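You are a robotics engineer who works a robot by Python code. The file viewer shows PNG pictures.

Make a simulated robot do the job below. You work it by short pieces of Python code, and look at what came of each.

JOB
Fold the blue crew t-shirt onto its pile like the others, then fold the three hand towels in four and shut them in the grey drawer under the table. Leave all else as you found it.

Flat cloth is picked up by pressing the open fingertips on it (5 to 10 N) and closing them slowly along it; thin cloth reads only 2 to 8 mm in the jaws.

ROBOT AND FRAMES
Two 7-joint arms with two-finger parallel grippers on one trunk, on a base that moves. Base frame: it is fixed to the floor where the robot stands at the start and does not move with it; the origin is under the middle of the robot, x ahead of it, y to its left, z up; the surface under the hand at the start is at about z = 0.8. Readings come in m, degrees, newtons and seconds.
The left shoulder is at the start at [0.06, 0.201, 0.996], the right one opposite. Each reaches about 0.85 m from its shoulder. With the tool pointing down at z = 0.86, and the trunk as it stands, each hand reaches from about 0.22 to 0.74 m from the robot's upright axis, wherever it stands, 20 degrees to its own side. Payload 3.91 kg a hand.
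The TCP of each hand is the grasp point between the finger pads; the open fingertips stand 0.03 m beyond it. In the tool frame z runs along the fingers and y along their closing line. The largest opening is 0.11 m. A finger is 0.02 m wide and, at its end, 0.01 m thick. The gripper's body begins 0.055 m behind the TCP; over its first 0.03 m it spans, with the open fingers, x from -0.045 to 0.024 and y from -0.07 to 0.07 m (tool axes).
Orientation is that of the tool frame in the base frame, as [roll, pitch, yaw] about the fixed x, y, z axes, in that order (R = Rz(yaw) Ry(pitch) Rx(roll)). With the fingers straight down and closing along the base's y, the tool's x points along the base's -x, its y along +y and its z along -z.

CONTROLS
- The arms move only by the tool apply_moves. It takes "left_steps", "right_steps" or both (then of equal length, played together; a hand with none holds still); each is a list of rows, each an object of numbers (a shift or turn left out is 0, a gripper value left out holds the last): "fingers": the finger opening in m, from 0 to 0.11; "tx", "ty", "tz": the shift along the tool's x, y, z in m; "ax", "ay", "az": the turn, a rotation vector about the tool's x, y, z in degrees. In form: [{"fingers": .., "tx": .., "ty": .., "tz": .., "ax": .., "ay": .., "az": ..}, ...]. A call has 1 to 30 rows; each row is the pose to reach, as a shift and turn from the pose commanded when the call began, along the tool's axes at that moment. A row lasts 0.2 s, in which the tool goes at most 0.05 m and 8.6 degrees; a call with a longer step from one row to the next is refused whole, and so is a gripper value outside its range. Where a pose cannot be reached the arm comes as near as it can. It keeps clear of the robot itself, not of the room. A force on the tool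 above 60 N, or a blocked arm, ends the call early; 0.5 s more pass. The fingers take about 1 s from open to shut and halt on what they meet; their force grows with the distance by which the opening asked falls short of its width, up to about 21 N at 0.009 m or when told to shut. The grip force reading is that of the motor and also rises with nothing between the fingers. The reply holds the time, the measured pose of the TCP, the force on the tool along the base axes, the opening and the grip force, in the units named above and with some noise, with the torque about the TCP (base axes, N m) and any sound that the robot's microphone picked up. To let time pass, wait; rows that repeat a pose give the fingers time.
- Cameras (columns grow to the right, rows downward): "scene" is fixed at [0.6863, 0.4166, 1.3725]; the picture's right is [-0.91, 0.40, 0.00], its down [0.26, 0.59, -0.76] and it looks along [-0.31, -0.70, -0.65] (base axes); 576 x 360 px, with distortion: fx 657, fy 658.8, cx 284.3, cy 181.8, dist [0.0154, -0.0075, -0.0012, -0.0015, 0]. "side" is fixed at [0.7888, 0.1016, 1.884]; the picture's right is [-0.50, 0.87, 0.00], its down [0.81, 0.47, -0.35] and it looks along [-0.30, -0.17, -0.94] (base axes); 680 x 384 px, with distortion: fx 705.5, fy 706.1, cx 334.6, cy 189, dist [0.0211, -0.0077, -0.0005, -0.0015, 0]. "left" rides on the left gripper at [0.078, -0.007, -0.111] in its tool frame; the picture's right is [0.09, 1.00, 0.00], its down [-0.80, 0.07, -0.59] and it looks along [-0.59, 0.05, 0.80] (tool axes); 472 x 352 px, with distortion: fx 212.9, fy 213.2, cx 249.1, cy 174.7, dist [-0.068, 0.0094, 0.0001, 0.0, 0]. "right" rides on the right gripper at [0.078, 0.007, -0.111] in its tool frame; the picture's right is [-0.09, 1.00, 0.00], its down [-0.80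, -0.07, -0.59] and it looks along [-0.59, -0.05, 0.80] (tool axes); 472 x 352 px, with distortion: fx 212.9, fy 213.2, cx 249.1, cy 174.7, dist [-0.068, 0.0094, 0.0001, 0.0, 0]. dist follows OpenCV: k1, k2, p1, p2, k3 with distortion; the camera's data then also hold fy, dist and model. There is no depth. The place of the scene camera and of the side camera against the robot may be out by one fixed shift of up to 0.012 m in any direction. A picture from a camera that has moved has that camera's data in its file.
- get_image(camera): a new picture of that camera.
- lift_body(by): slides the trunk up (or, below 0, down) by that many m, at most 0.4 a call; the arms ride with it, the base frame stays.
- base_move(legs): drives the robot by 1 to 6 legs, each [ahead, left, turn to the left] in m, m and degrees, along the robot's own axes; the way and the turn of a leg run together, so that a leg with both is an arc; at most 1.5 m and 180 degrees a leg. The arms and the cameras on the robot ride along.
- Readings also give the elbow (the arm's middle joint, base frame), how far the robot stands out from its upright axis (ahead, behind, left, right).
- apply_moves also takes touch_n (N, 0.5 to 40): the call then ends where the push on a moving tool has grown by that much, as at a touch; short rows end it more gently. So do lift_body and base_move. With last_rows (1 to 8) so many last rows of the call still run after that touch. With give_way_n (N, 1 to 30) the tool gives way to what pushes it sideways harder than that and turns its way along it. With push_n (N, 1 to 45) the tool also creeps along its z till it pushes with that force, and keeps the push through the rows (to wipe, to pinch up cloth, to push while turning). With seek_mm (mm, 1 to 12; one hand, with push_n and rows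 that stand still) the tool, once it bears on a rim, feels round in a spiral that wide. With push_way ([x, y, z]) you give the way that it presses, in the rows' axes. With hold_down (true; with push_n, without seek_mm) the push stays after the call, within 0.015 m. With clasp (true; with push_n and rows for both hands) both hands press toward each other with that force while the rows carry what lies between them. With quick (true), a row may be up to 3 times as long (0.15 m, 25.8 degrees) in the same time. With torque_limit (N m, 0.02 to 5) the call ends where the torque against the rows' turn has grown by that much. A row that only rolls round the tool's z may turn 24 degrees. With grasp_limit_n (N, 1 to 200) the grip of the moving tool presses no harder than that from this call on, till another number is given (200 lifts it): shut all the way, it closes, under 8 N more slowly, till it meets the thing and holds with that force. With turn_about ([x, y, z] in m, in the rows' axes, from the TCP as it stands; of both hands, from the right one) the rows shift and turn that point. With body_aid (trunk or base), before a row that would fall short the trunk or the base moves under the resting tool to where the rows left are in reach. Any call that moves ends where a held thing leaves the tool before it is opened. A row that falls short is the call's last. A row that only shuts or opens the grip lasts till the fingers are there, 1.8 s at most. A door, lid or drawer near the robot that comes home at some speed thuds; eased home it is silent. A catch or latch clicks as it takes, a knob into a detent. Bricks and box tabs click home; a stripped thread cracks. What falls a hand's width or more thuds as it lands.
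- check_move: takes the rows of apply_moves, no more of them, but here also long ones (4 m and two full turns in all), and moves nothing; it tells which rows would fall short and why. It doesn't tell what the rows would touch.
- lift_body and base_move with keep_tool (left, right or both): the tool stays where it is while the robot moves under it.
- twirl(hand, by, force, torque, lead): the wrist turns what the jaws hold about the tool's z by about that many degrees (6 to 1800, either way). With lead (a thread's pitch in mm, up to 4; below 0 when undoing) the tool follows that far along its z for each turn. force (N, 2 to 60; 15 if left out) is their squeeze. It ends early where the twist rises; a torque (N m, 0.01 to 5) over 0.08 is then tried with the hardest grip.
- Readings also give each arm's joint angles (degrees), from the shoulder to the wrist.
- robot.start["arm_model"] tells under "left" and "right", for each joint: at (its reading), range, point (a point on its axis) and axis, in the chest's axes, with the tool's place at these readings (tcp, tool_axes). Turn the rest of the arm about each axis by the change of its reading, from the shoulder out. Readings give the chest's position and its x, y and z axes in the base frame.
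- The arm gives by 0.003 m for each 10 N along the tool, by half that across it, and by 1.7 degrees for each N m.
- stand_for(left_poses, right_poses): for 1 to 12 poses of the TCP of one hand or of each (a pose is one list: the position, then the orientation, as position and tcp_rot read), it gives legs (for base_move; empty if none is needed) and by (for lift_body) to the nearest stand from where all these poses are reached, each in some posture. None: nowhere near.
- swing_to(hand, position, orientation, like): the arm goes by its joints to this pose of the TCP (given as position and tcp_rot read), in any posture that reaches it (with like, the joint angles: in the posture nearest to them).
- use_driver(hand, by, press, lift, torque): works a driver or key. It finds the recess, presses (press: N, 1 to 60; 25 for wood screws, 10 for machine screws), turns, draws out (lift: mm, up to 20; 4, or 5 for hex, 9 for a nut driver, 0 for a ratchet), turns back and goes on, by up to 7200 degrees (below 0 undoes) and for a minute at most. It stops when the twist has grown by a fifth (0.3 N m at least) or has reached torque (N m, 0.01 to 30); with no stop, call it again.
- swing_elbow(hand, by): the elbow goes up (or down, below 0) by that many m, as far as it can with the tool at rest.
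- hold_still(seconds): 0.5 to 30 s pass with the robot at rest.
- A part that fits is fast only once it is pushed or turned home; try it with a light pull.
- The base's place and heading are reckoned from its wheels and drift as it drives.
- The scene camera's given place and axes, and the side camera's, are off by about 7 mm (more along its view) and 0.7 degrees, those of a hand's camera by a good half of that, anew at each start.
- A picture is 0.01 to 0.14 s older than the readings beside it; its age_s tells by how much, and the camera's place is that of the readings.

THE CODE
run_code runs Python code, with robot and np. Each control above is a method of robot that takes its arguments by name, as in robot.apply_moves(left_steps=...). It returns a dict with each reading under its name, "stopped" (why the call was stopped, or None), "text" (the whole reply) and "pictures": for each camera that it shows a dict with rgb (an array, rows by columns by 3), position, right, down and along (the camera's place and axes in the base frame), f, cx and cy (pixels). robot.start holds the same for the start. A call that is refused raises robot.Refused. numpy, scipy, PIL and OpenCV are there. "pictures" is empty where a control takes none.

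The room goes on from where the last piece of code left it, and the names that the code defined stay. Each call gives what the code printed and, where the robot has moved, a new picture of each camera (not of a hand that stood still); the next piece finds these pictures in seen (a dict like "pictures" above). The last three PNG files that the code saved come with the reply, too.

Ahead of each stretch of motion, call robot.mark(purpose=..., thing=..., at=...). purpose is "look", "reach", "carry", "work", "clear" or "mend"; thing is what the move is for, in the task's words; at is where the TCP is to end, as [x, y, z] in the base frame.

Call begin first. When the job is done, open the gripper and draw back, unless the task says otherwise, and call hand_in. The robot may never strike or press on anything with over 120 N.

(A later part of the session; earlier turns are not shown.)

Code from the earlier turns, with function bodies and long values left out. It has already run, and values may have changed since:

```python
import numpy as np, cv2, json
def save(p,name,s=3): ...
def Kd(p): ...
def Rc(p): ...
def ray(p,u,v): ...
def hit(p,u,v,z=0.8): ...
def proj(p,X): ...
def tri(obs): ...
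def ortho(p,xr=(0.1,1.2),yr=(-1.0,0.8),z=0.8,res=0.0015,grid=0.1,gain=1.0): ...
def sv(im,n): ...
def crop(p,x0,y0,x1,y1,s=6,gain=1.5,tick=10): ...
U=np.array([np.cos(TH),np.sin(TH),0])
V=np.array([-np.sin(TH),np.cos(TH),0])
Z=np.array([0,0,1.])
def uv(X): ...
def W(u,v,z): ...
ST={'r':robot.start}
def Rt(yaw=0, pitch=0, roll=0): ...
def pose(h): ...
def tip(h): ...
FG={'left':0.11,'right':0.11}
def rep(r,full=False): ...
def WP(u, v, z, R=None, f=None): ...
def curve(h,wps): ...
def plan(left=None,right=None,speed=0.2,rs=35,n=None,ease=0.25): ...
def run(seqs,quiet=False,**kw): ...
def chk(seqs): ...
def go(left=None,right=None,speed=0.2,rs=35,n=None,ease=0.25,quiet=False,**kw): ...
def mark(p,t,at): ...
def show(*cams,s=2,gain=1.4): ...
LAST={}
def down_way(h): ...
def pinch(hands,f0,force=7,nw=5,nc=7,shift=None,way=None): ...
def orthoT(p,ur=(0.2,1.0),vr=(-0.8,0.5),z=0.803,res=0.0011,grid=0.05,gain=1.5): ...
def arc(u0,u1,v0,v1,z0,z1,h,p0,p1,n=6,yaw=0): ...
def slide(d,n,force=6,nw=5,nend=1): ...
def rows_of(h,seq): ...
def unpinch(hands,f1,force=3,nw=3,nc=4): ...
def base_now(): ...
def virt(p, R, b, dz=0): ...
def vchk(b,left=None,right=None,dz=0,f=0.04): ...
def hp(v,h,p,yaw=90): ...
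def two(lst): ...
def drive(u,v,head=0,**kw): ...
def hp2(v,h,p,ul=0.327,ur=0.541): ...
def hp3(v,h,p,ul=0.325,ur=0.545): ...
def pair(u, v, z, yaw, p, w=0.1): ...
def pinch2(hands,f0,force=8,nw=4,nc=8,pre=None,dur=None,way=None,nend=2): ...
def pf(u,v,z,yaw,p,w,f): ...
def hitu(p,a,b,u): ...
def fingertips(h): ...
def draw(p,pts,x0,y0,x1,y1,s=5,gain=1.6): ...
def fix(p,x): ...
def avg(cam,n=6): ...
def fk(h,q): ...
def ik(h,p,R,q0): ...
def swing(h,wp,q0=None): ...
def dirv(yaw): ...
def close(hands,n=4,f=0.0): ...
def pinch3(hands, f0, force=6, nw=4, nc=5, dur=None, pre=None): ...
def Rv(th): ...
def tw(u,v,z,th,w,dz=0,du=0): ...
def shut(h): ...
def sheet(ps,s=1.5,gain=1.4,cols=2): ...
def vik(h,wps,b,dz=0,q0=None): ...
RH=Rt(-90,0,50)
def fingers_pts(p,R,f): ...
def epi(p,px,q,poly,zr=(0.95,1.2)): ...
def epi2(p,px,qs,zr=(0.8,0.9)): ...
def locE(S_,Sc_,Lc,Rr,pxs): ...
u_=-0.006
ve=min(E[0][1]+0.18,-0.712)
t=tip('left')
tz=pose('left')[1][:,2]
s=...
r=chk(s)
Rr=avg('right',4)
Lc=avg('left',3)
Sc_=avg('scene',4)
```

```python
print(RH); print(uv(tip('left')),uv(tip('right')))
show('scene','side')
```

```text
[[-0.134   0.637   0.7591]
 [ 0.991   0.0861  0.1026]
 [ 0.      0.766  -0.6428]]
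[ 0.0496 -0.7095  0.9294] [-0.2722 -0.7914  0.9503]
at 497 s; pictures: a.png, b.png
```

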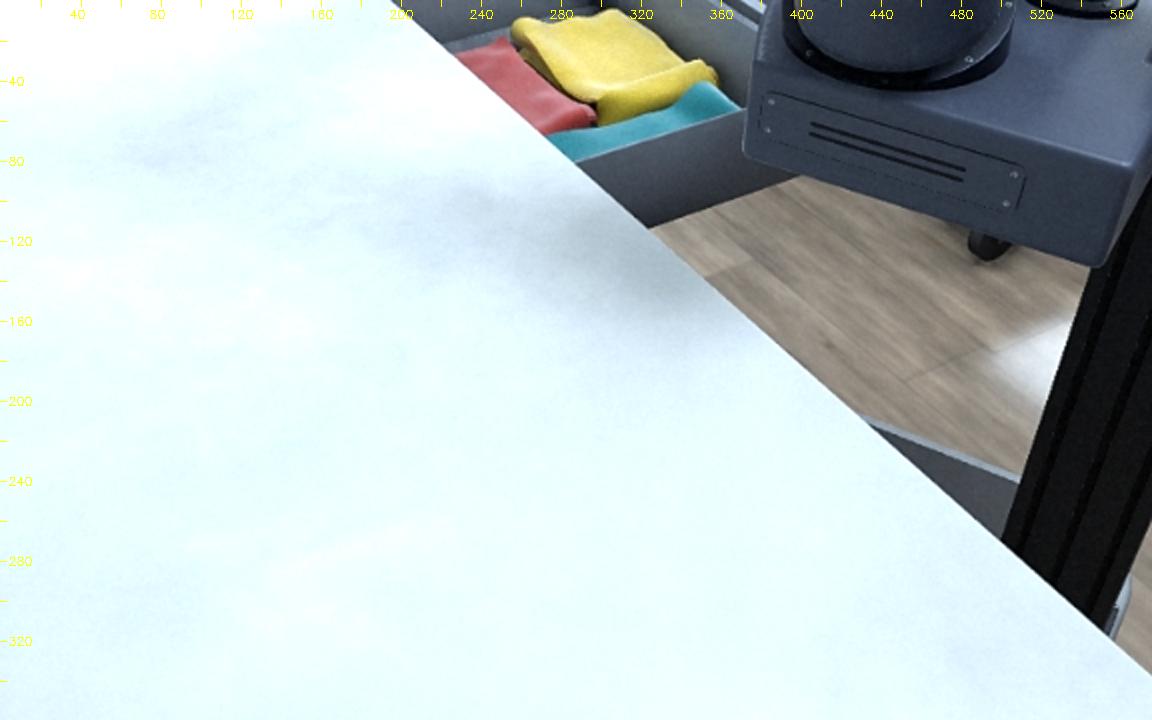

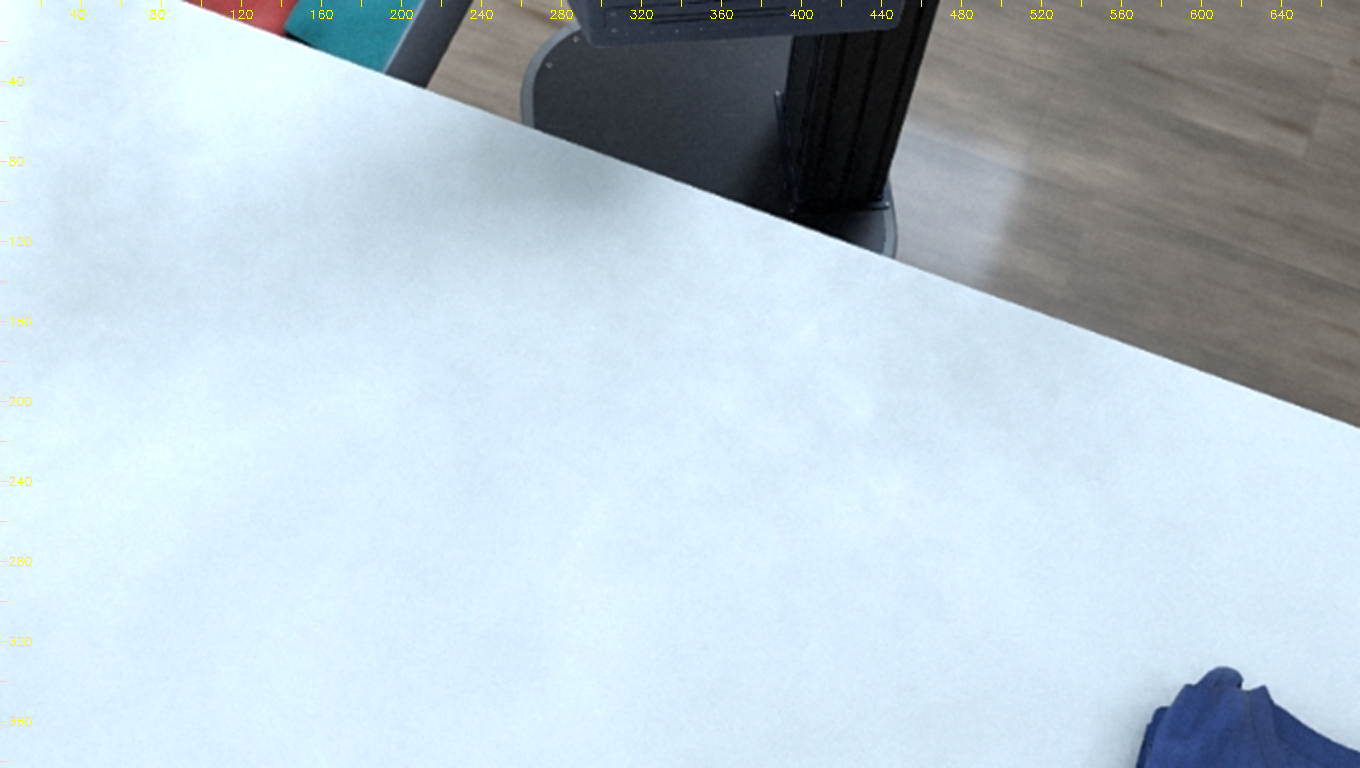

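```python
show('left','right')
def proj(p,X):
    d=np.array(X)-np.array(p['position']);z=d@np.array(p['along']);x=d@np.array(p['right'])/z;y=d@np.array(p['down'])/z
    r2=x*x+y*y;k=p.get('dist',[0]*5);s=1+k[0]*r2+k[1]*r2*r2
    return np.round([p['cx']+p['f']*x*s,p['cy']+p['f']*y*s],1)
for c in('left','right'):
    print(c,[proj(LAST[c],W(-0.149,v,0.716)) for v in(-0.675,-0.743,-0.81)])
```

```text
left [array([201.5, -95.1]), array([152.7, -59.6]), array([110.8, -27.5])]
right [array([336.5,  78.6]), array([298.4,  93. ]), array([263.9, 106.2])]
at 497 s; pictures: a.png, b.png
```

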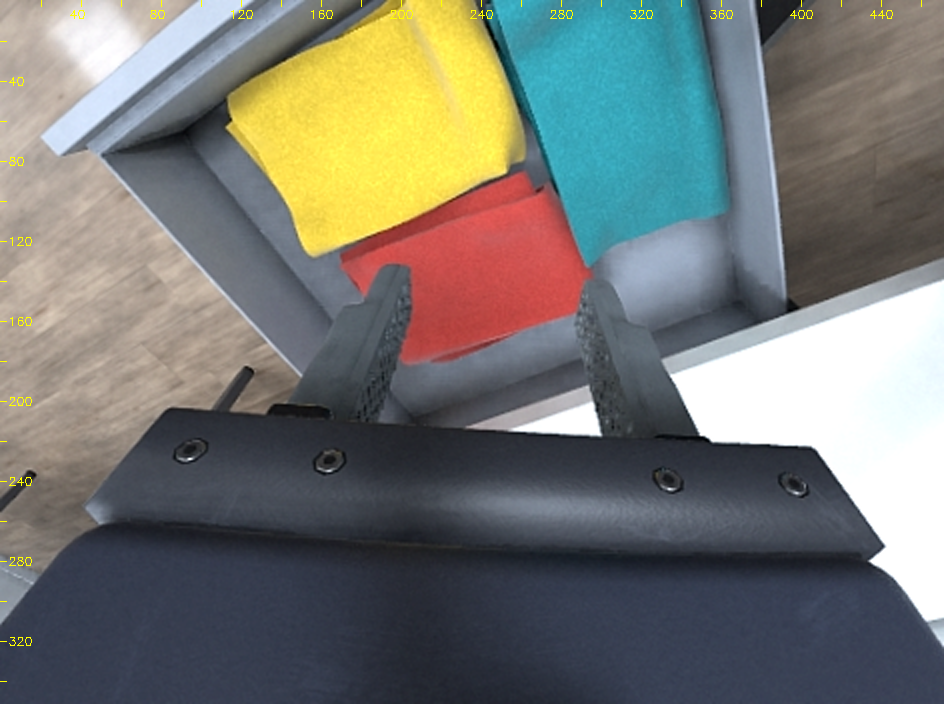

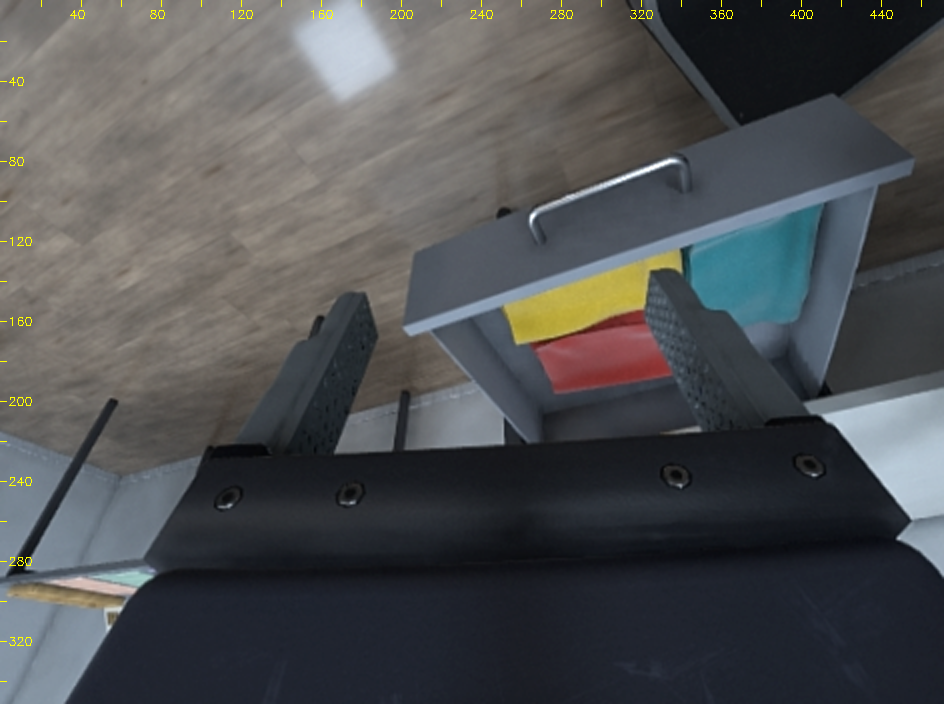

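```python
for a,b in((341,78),(303,91.5),(265,106)):
    print(uv(hit(LAST['right'],a,b,0.716)), uv(hitu(LAST['right'],a,b,-0.149)))
G=W(-0.139,-0.742,0.705);PRE=G-0.06*RH[:,2]
END=W(0.221,-0.742,0.705)
b=(-0.0806,-0.3194,-63)
print('right');vik('right',[(PRE,RH,0),(G,RH,0)]+[(G+U*d,RH,0) for d in(0.1,0.2,0.3,0.36)]+[(END-0.08*RH[:,2],RH,0)],b,q0=[54,9,17,118,-5,38,-80])
print('left');vik('left',[WP(0.2,-0.62,0.98,Rt(-30)),WP(0.36,-0.50,0.98,Rt(-30))],b,q0=[-16,55,31,94,132,-61,-75])
Lw=[WP(0.2,-0.62,0.97,Rt(-30),0.058),WP(0.37,-0.50,0.97,Rt(-30),0.058)]
Rw=[(PRE+np.array([0,0,0.06])-0.03*RH[:,2],RH,0.045),(PRE,RH,0.036)]
s=plan(left=Lw,right=Rw,speed=0.2,rs=35);chk(s)
s2=plan(left=Lw+[Lw[-1]]*2,right=Rw+[(G,RH,0.036),(END,RH,0.036)],speed=0.2,rs=35);chk(s2)
```

```text
[-0.1468 -0.6676  0.716 ] [-0.149  -0.6684  0.7194]
[-0.1482 -0.7346  0.716 ] [-0.149  -0.7347  0.7172]
[-0.1484 -0.808   0.716 ] [-0.149  -0.8078  0.717 ]
right
    [-0.185  -0.742   0.7436] [ 75.  59.  22. 109.  25.  29. -62.] err 0.0 elbow z 1.17
    [-0.139 -0.742  0.705] [ 71.  68.  23. 107.  28.  21. -64.] err 0.0 elbow z 1.12
    [-0.039 -0.742  0.705] [ 63.  77.  29. 109.  31.   6. -62.] err 0.0 elbow z 1.08
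    [ 0.061 -0.742  0.705] [ 52.  86.  35. 105.  30.  -5. -54.] err 0.0 elbow z 1.04
    [ 0.161 -0.742  0.705] [ 38.  92.  38.  96.  29. -11. -45.] err 0.0 elbow z 1.02
    [ 0.221 -0.742  0.705] [ 27.  95.  38.  88.  31. -11. -41.] err 0.0 elbow z 1.02
    [ 0.1597 -0.742   0.7564] [ 35.  84.  39. 103.  31. -12. -40.] err 0.0 elbow z 1.07
left
    [ 0.2  -0.62  0.98] [  4.  30.  30. 111. 141. -58. -97.] err 0.0 elbow z 1.38
    [ 0.36 -0.5   0.98] [  34.   12.   25.  117.  148.  -53. -137.] err 0.0 elbow z 1.40
20 rows: every row is in reach
35 rows: every row is in reach
at 497 s; pictures: scene, side
```

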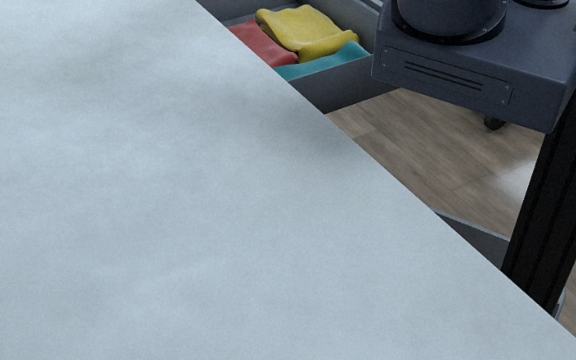

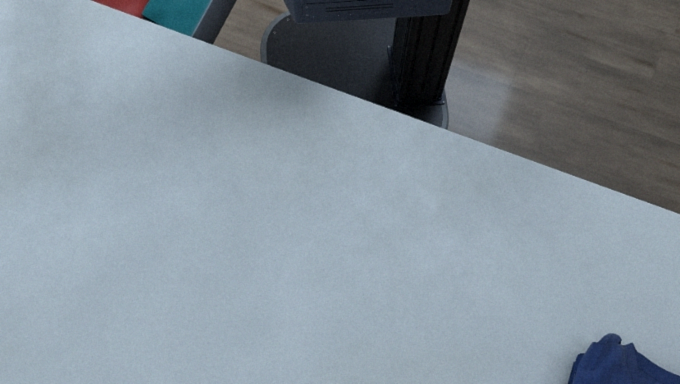

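```python
G=W(-0.139,-0.738,0.705);PRE=G-0.06*RH[:,2];END=W(0.221,-0.738,0.705)
Rw=[(PRE+np.array([0,0,0.05])-0.035*RH[:,2],RH,0.05),(PRE,RH,0.04)]
Lw=[WP(0.25,-0.58,0.96,Rt(-30),0.058),WP(0.36,-0.50,0.97,Rt(-30),0.058)]
mark('reach','grey drawer handle',G-0.03*RH[:,2])
r=go(left=Lw,right=Rw,speed=0.2,rs=35)
show('right')
print([proj(LAST['right'],W(-0.149,v,0.716)) for v in(-0.668,-0.738,-0.808)])
```

```text
t=501.3 stopped=None
  l tip uv [ 0.3606 -0.5011  0.9689] F [-0.4, 0.2, -0.2] open 0.0585 grip 0.0 q [39.3, 14.2, 30.5, 117.7, 145.0, -51.7, -134.2]
  r tip uv [-0.1852 -0.7382  0.7436] F [-0.3, 0.2, -0.2] open 0.041 grip 0.0 q [70.9, 57.8, 15.6, 109.6, 35.2, 31.4, -71.4]
   left joints allow a turn about the tool's z of: [40.0, -320.0] | right joints allow a turn about the tool's z of: [270.0, -180.0]
[array([244.5,  37. ]), array([251.6, 123.6]), array([256.3, 182.4])]
at 501 s; pictures: scene, right, left, side, a.png
```

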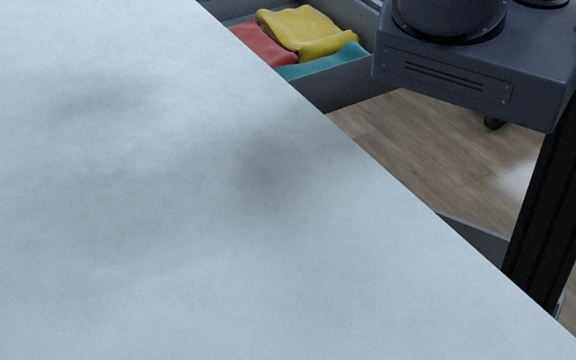

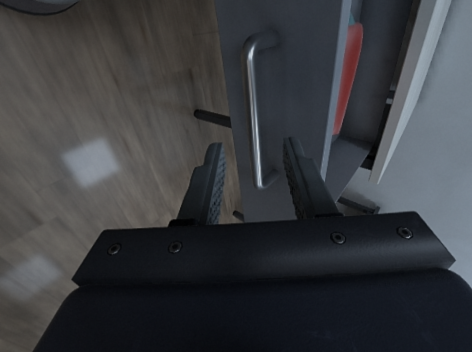

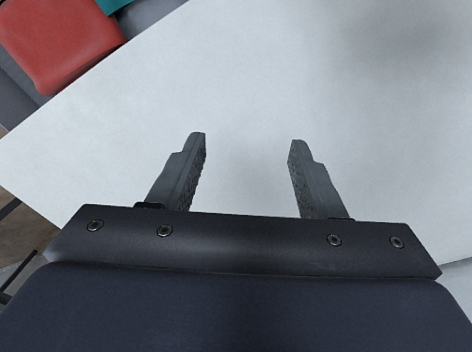

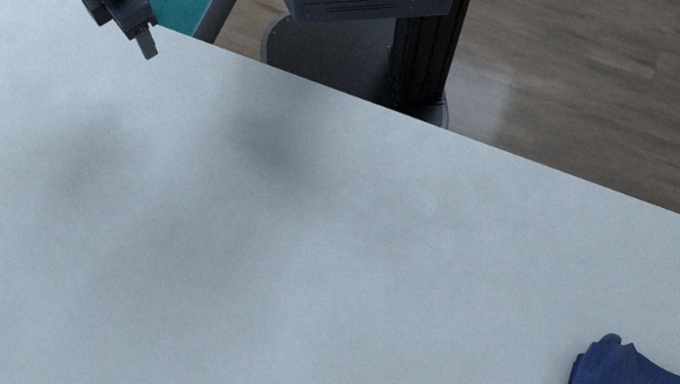

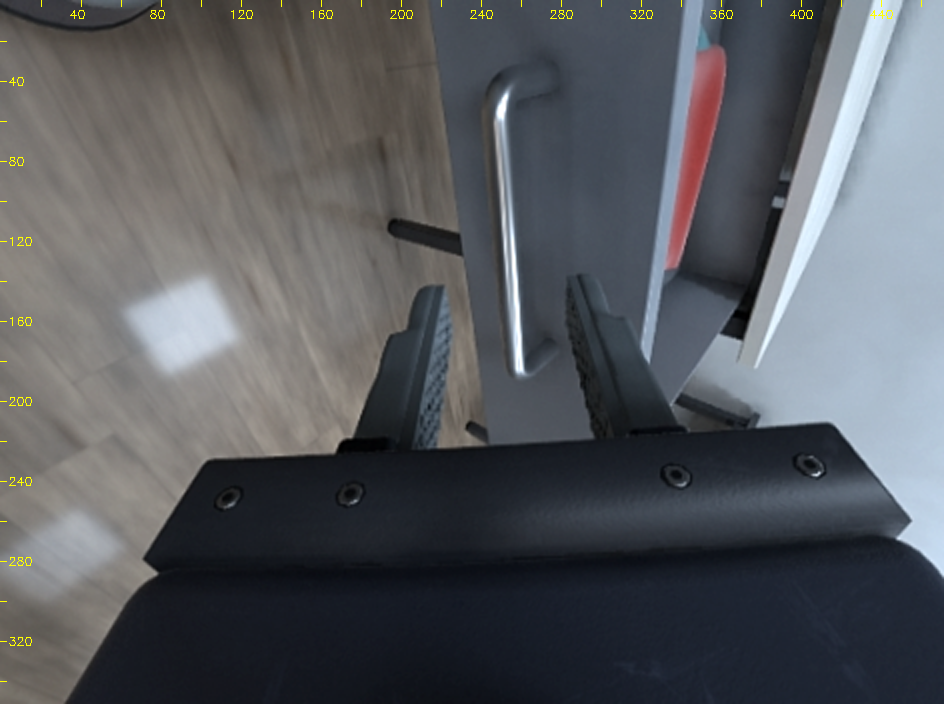

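```python
G=G+0.001*RH[:,1]
r=go(right=[(G,RH,0.032)],speed=0.1)
if not r['stopped']:
    r=shut('right')
print(r['text'][:900])
```

```text
t=502.8 stopped=None
  l tip uv [ 0.3603 -0.5008  0.9685] F [-0.2, 0.3, -0.2] open 0.0585 grip 0.1 q [39.3, 14.2, 30.5, 117.9, 145.0, -51.6, -134.1]
  r tip uv [-0.1391 -0.7376  0.7058] F [-0.3, 0.0, -0.5] open 0.031 grip 0.2 q [68.6, 67.0, 18.5, 107.7, 37.5, 22.9, -72.9]
   right joints allow a turn about the tool's z of: [270.0, -190.0]
t=503.4 stopped=None
  l tip uv [ 0.3603 -0.5008  0.9685] F [-0.2, 0.4, -0.1] open 0.0585 grip 0.0 q [39.3, 14.2, 30.5, 117.9, 145.0, -51.6, -134.1]
  r tip uv [-0.1386 -0.7375  0.7061] F [-0.5, 0.2, -0.2] open 0.0118 grip 20.4 q [68.5, 66.9, 18.6, 107.7, 37.4, 22.8, -73.1]
   right joints allow a turn about the tool's z of: [270.0, -190.0]
time: 503.4
left_position: [0.4242, -0.4479, 0.9985]
left_tcp_rot: [-179.8, 0.0, 157.7]
left_wrist_force: [-0.2, 0.4, -0.1]
left_mean force: [-0.21, 0.44, -0.16]
left_wrist_torque: [-0.05, -0.02, 0.0]
left_opening: 0.0585
left_finger_force: 0.0
left_joint angles: [39.3, 14.2, 30.5, 117.9, 145.0, -51.6, -134.1]
left_elbow: [0.333, -0.218, 1.397]
right_position: [-0.0612, -0.7526, 0.7255]
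right_tcp_rot: [130.2, -0.1, 97.8]
right_wrist_force: [-0.5, 0.2, -0.2]
right_mean force: [-0.44, 0.12, -0.22]
right_wrist_torque: [-0.15, -0.05, 0.2]
right_opening: 0.0118
right_finger_force: 20.4
right_joint angles: [68.5, 66.9, 18.6, 107.7, 37.4, 22.8, -73.1]
right_elbow: [-0.366, -0.758, 1.132]
right joints allow a turn about the tool's z of: [270.0, -190.0]
trunk travel left (down, up): [-0.551, 0.039]
robot x, y, heading: [-0.037, -0.3273, -55.3]
stands out: [0.42, 0.29, 0.43, 0.59]
chest position:
at 503 s; pictures: scene, right, side
```

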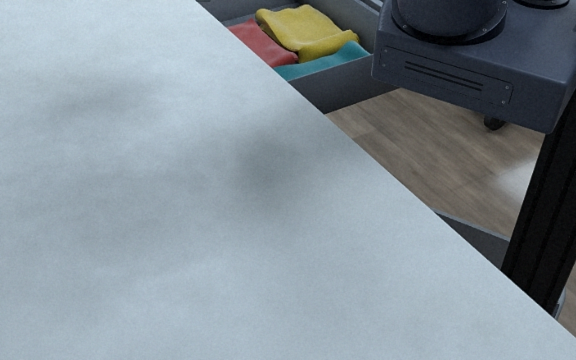

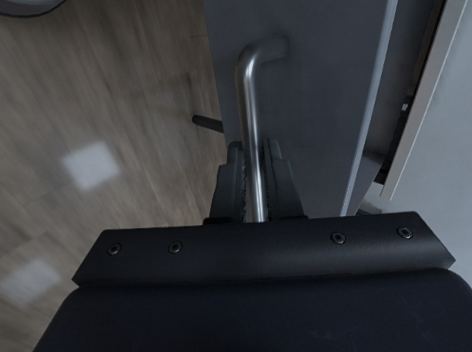

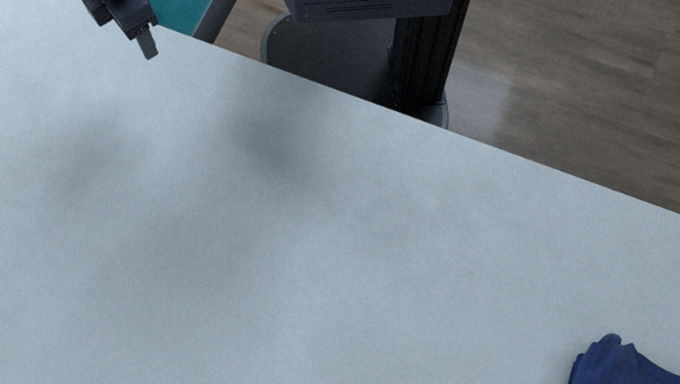

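```python
mark('work','grey drawer',END-0.03*RH[:,2])
t0=tip('right')
r=go(right=[(t0+U*0.335,RH,None)],speed=0.11,ease=0.35,give_way_n=8)
print(np.round(np.array(r['right_wrist_force'])@np.array([U,V,Z]).T,1))
F=np.linalg.norm(r['right_wrist_force'])
if not r['stopped'] and F<10:
    t1=tip('right')
    r=go(right=[(t1+U*0.035,RH,None)],speed=0.02,touch_n=8)
    print(np.round(np.array(r['right_wrist_force'])@np.array([U,V,Z]).T,1))
    print([l for l in r['text'].split('\n') if 'sound' in l.lower() or 'hear' in l.lower() or 'click' in l.lower() or 'thud' in l.lower()])
show('right','left')
```

```text
t=507.7 stopped=None
  l tip uv [ 0.3609 -0.5004  0.9683] F [-0.3, 0.5, 0.1] open 0.0585 grip 0.1 q [39.3, 14.2, 30.5, 117.9, 145.0, -51.6, -134.1]
  r tip uv [ 0.196  -0.7362  0.7061] F [-5.0, 4.0, -0.4] open 0.0118 grip 20.7 q [35.6, 97.4, 43.4, 92.9, 43.9, -15.0, -61.9]
   right joints allow a turn about the tool's z of: [270.0, -310.0]
[-4.4  4.6 -0.4]
t=510.0 stopped=stopped in row 9 (right hand): the force on the tool changed by as much as was asked; the commanded pose now lies on the row's line, as far along as the tool got
  l tip uv [ 0.3611 -0.5004  0.9683] F [-0.3, 0.4, 0.2] open 0.0585 grip 0.1 q [39.3, 14.1, 30.5, 117.9, 145.0, -51.6, -134.2]
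  r tip uv [ 0.2214 -0.7363  0.706 ] F [-3.1, 1.7, -0.4] open 0.0118 grip 21.1 q [32.0, 99.1, 44.4, 89.5, 43.7, -15.5, -60.6]
   right joints allow a turn about the tool's z of: [270.0, -310.0] | heard: click | stopped in row 9 (right hand): the force on the tool changed by as much as was asked; the commanded pose now lies on the row's line, as far along as the tool got
  ! right off by 0.010
[-2.8  2.1 -0.4]
['heard: click']
at 510 s; pictures: scene, right, side, a.png, b.png
```

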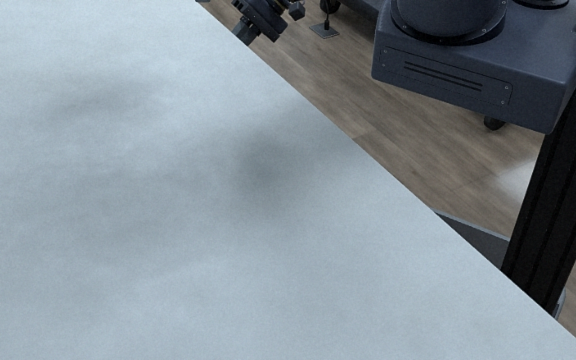

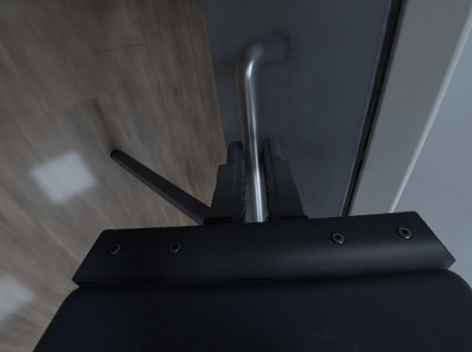

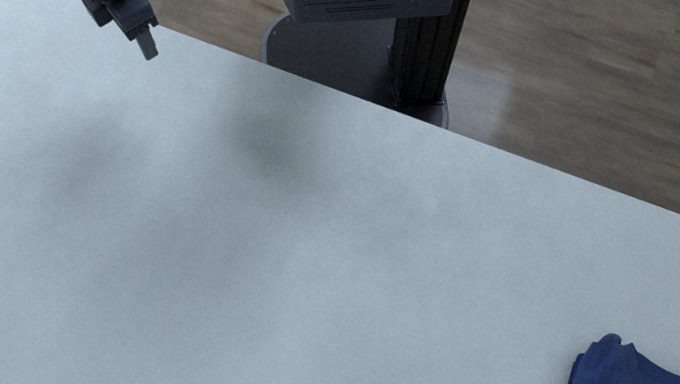

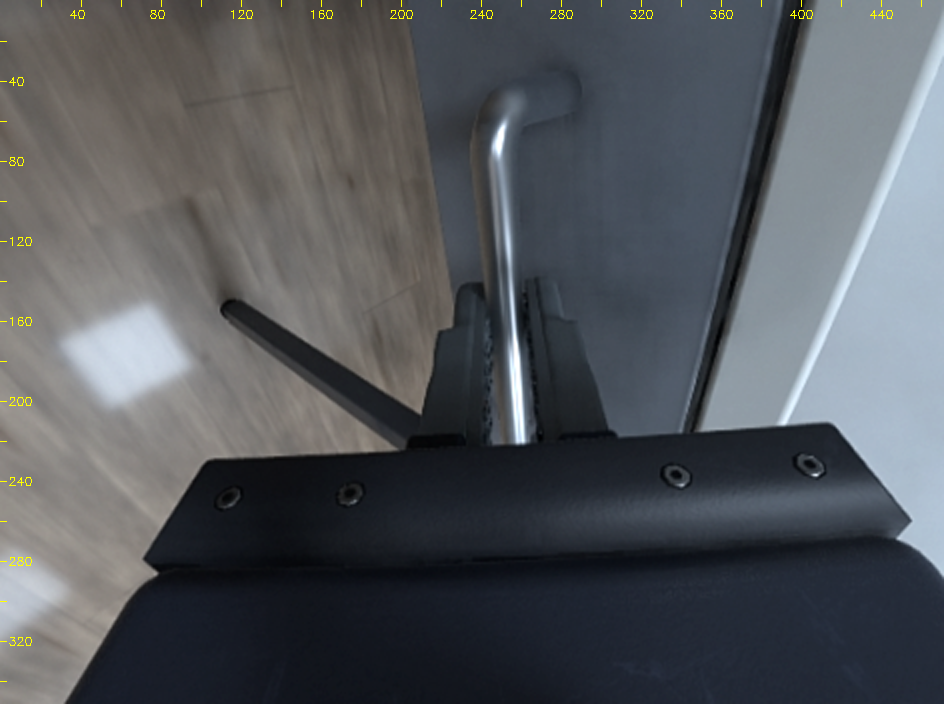

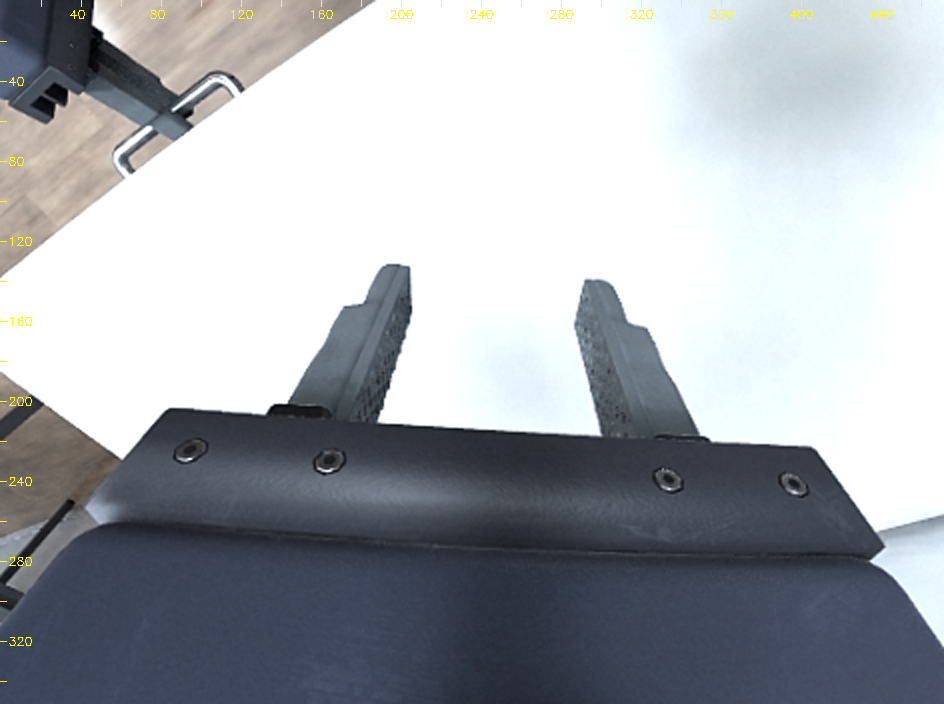

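```python
t0=tip('right');OUT=t0-0.12*RH[:,2]+np.array([0,0,0.05])-0.03*U
mark('clear','grey drawer',OUT-0.03*RH[:,2])
r=robot.apply_moves(right_steps=[dict(fingers=0.032)]);FG['right']=0.032;ST['r']=r;rep(r)
r=go(right=[(t0-0.04*RH[:,2],RH,0.034),(OUT,RH,0.07)],speed=0.15)
show('right','left','side')
```

```text
t=511.1 stopped=None
  l tip uv [ 0.3611 -0.5005  0.9681] F [-0.2, 0.1, 0.3] open 0.0585 grip 0.1 q [39.4, 14.1, 30.5, 118.0, 145.0, -51.5, -134.2]
  r tip uv [ 0.2214 -0.7385  0.7066] F [-0.4, 0.1, -0.6] open 0.0318 grip 0.1 q [33.0, 100.0, 45.4, 89.7, 42.4, -16.4, -60.2]
   right joints allow a turn about the tool's z of: [270.0, -310.0]
t=513.0 stopped=None
  l tip uv [ 0.3607 -0.5006  0.9682] F [-0.1, 0.3, 0.2] open 0.0585 grip 0.0 q [39.3, 14.2, 30.5, 117.9, 144.9, -51.5, -134.1]
  r tip uv [ 0.0997 -0.7367  0.8328] F [-0.5, 0.1, -0.3] open 0.07 grip 0.0 q [44.5, 70.6, 45.6, 117.3, 51.9, -13.0, -57.5]
   right joints allow a turn about the tool's z of: [280.0, -320.0]
at 513 s; pictures: scene, right, side, a.png, b.png, c.png
```

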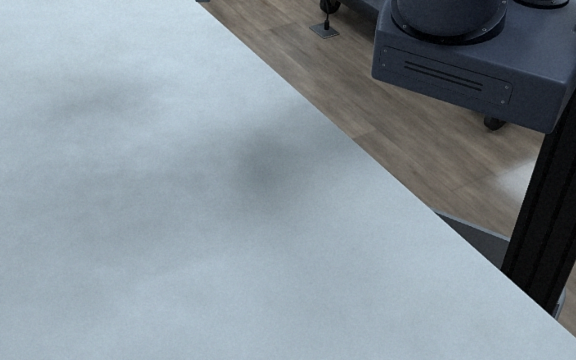

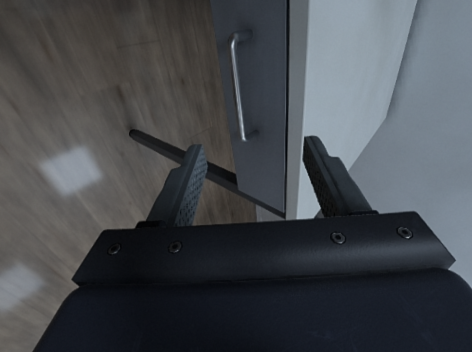

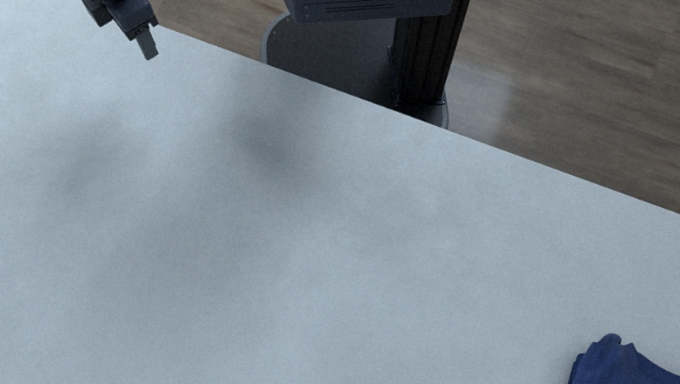

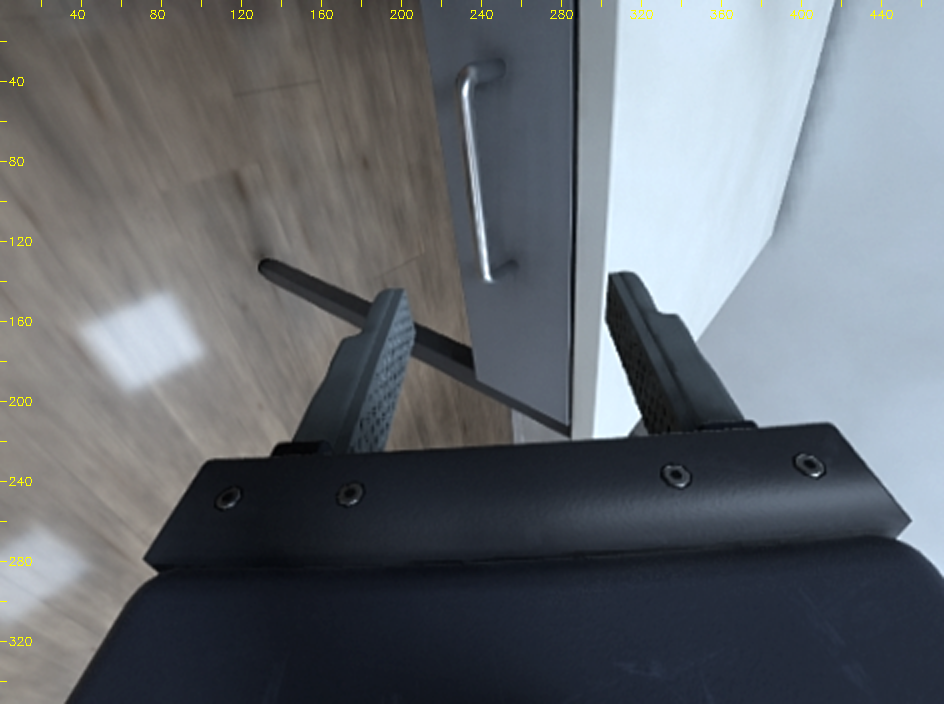

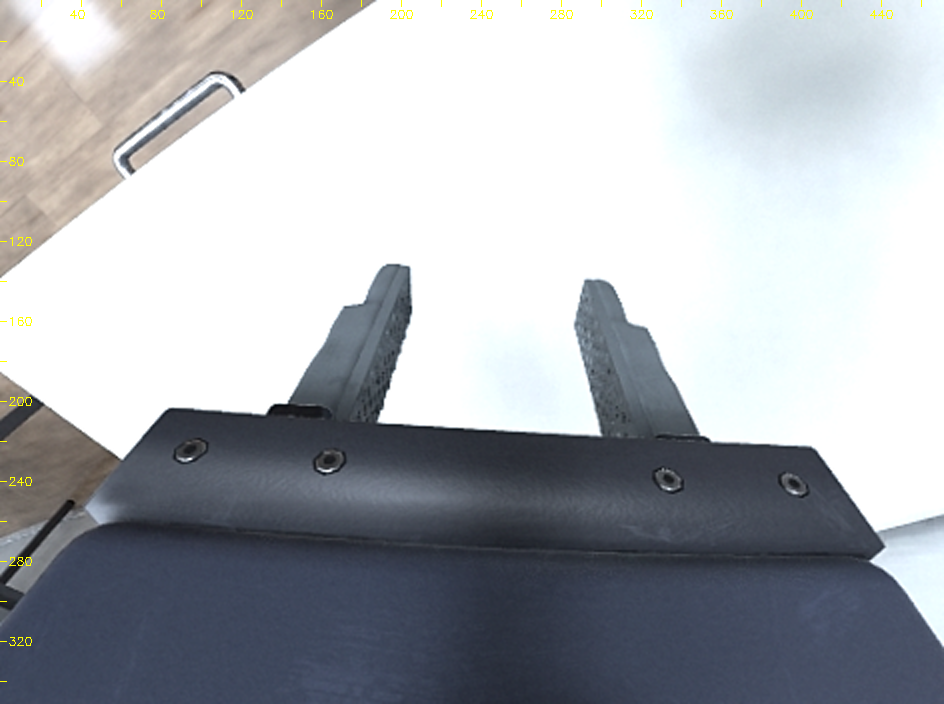

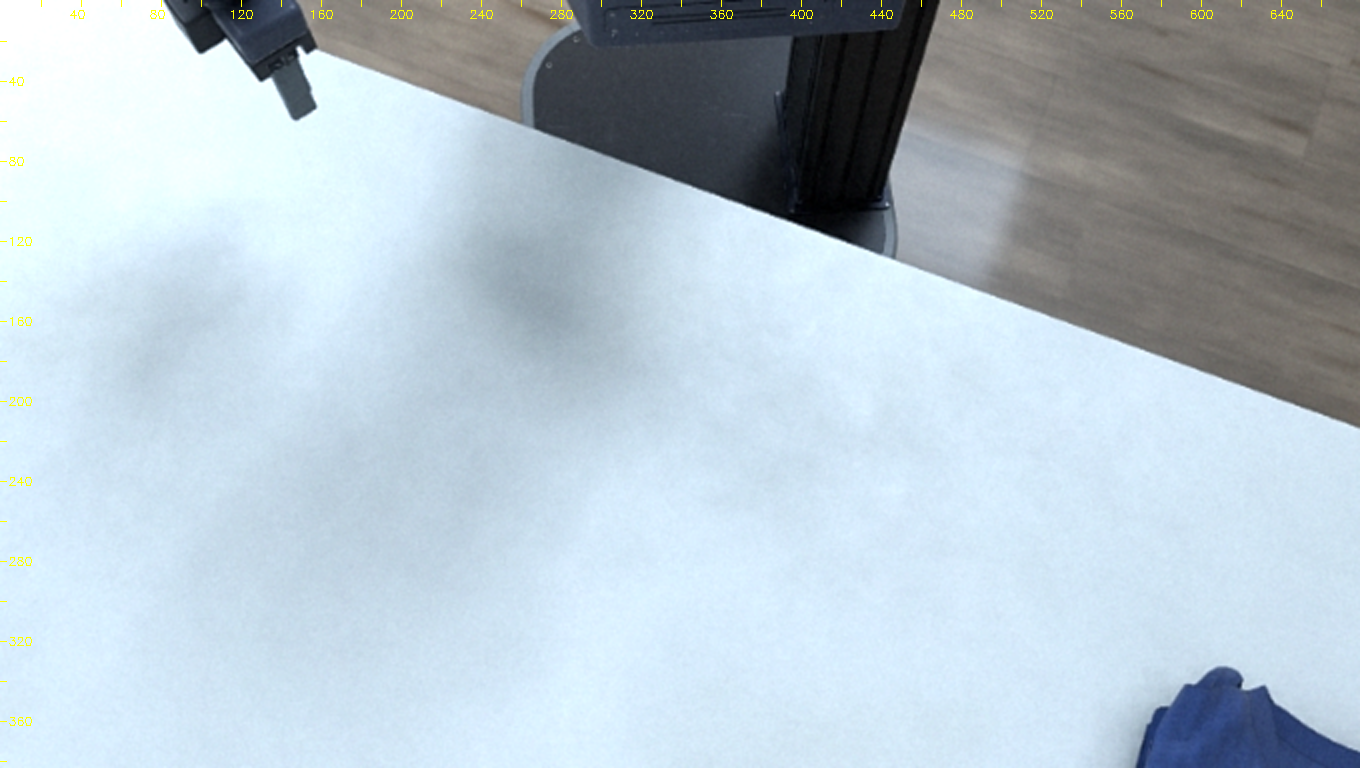

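Request:
hand_in()

```text
Handed in.
```

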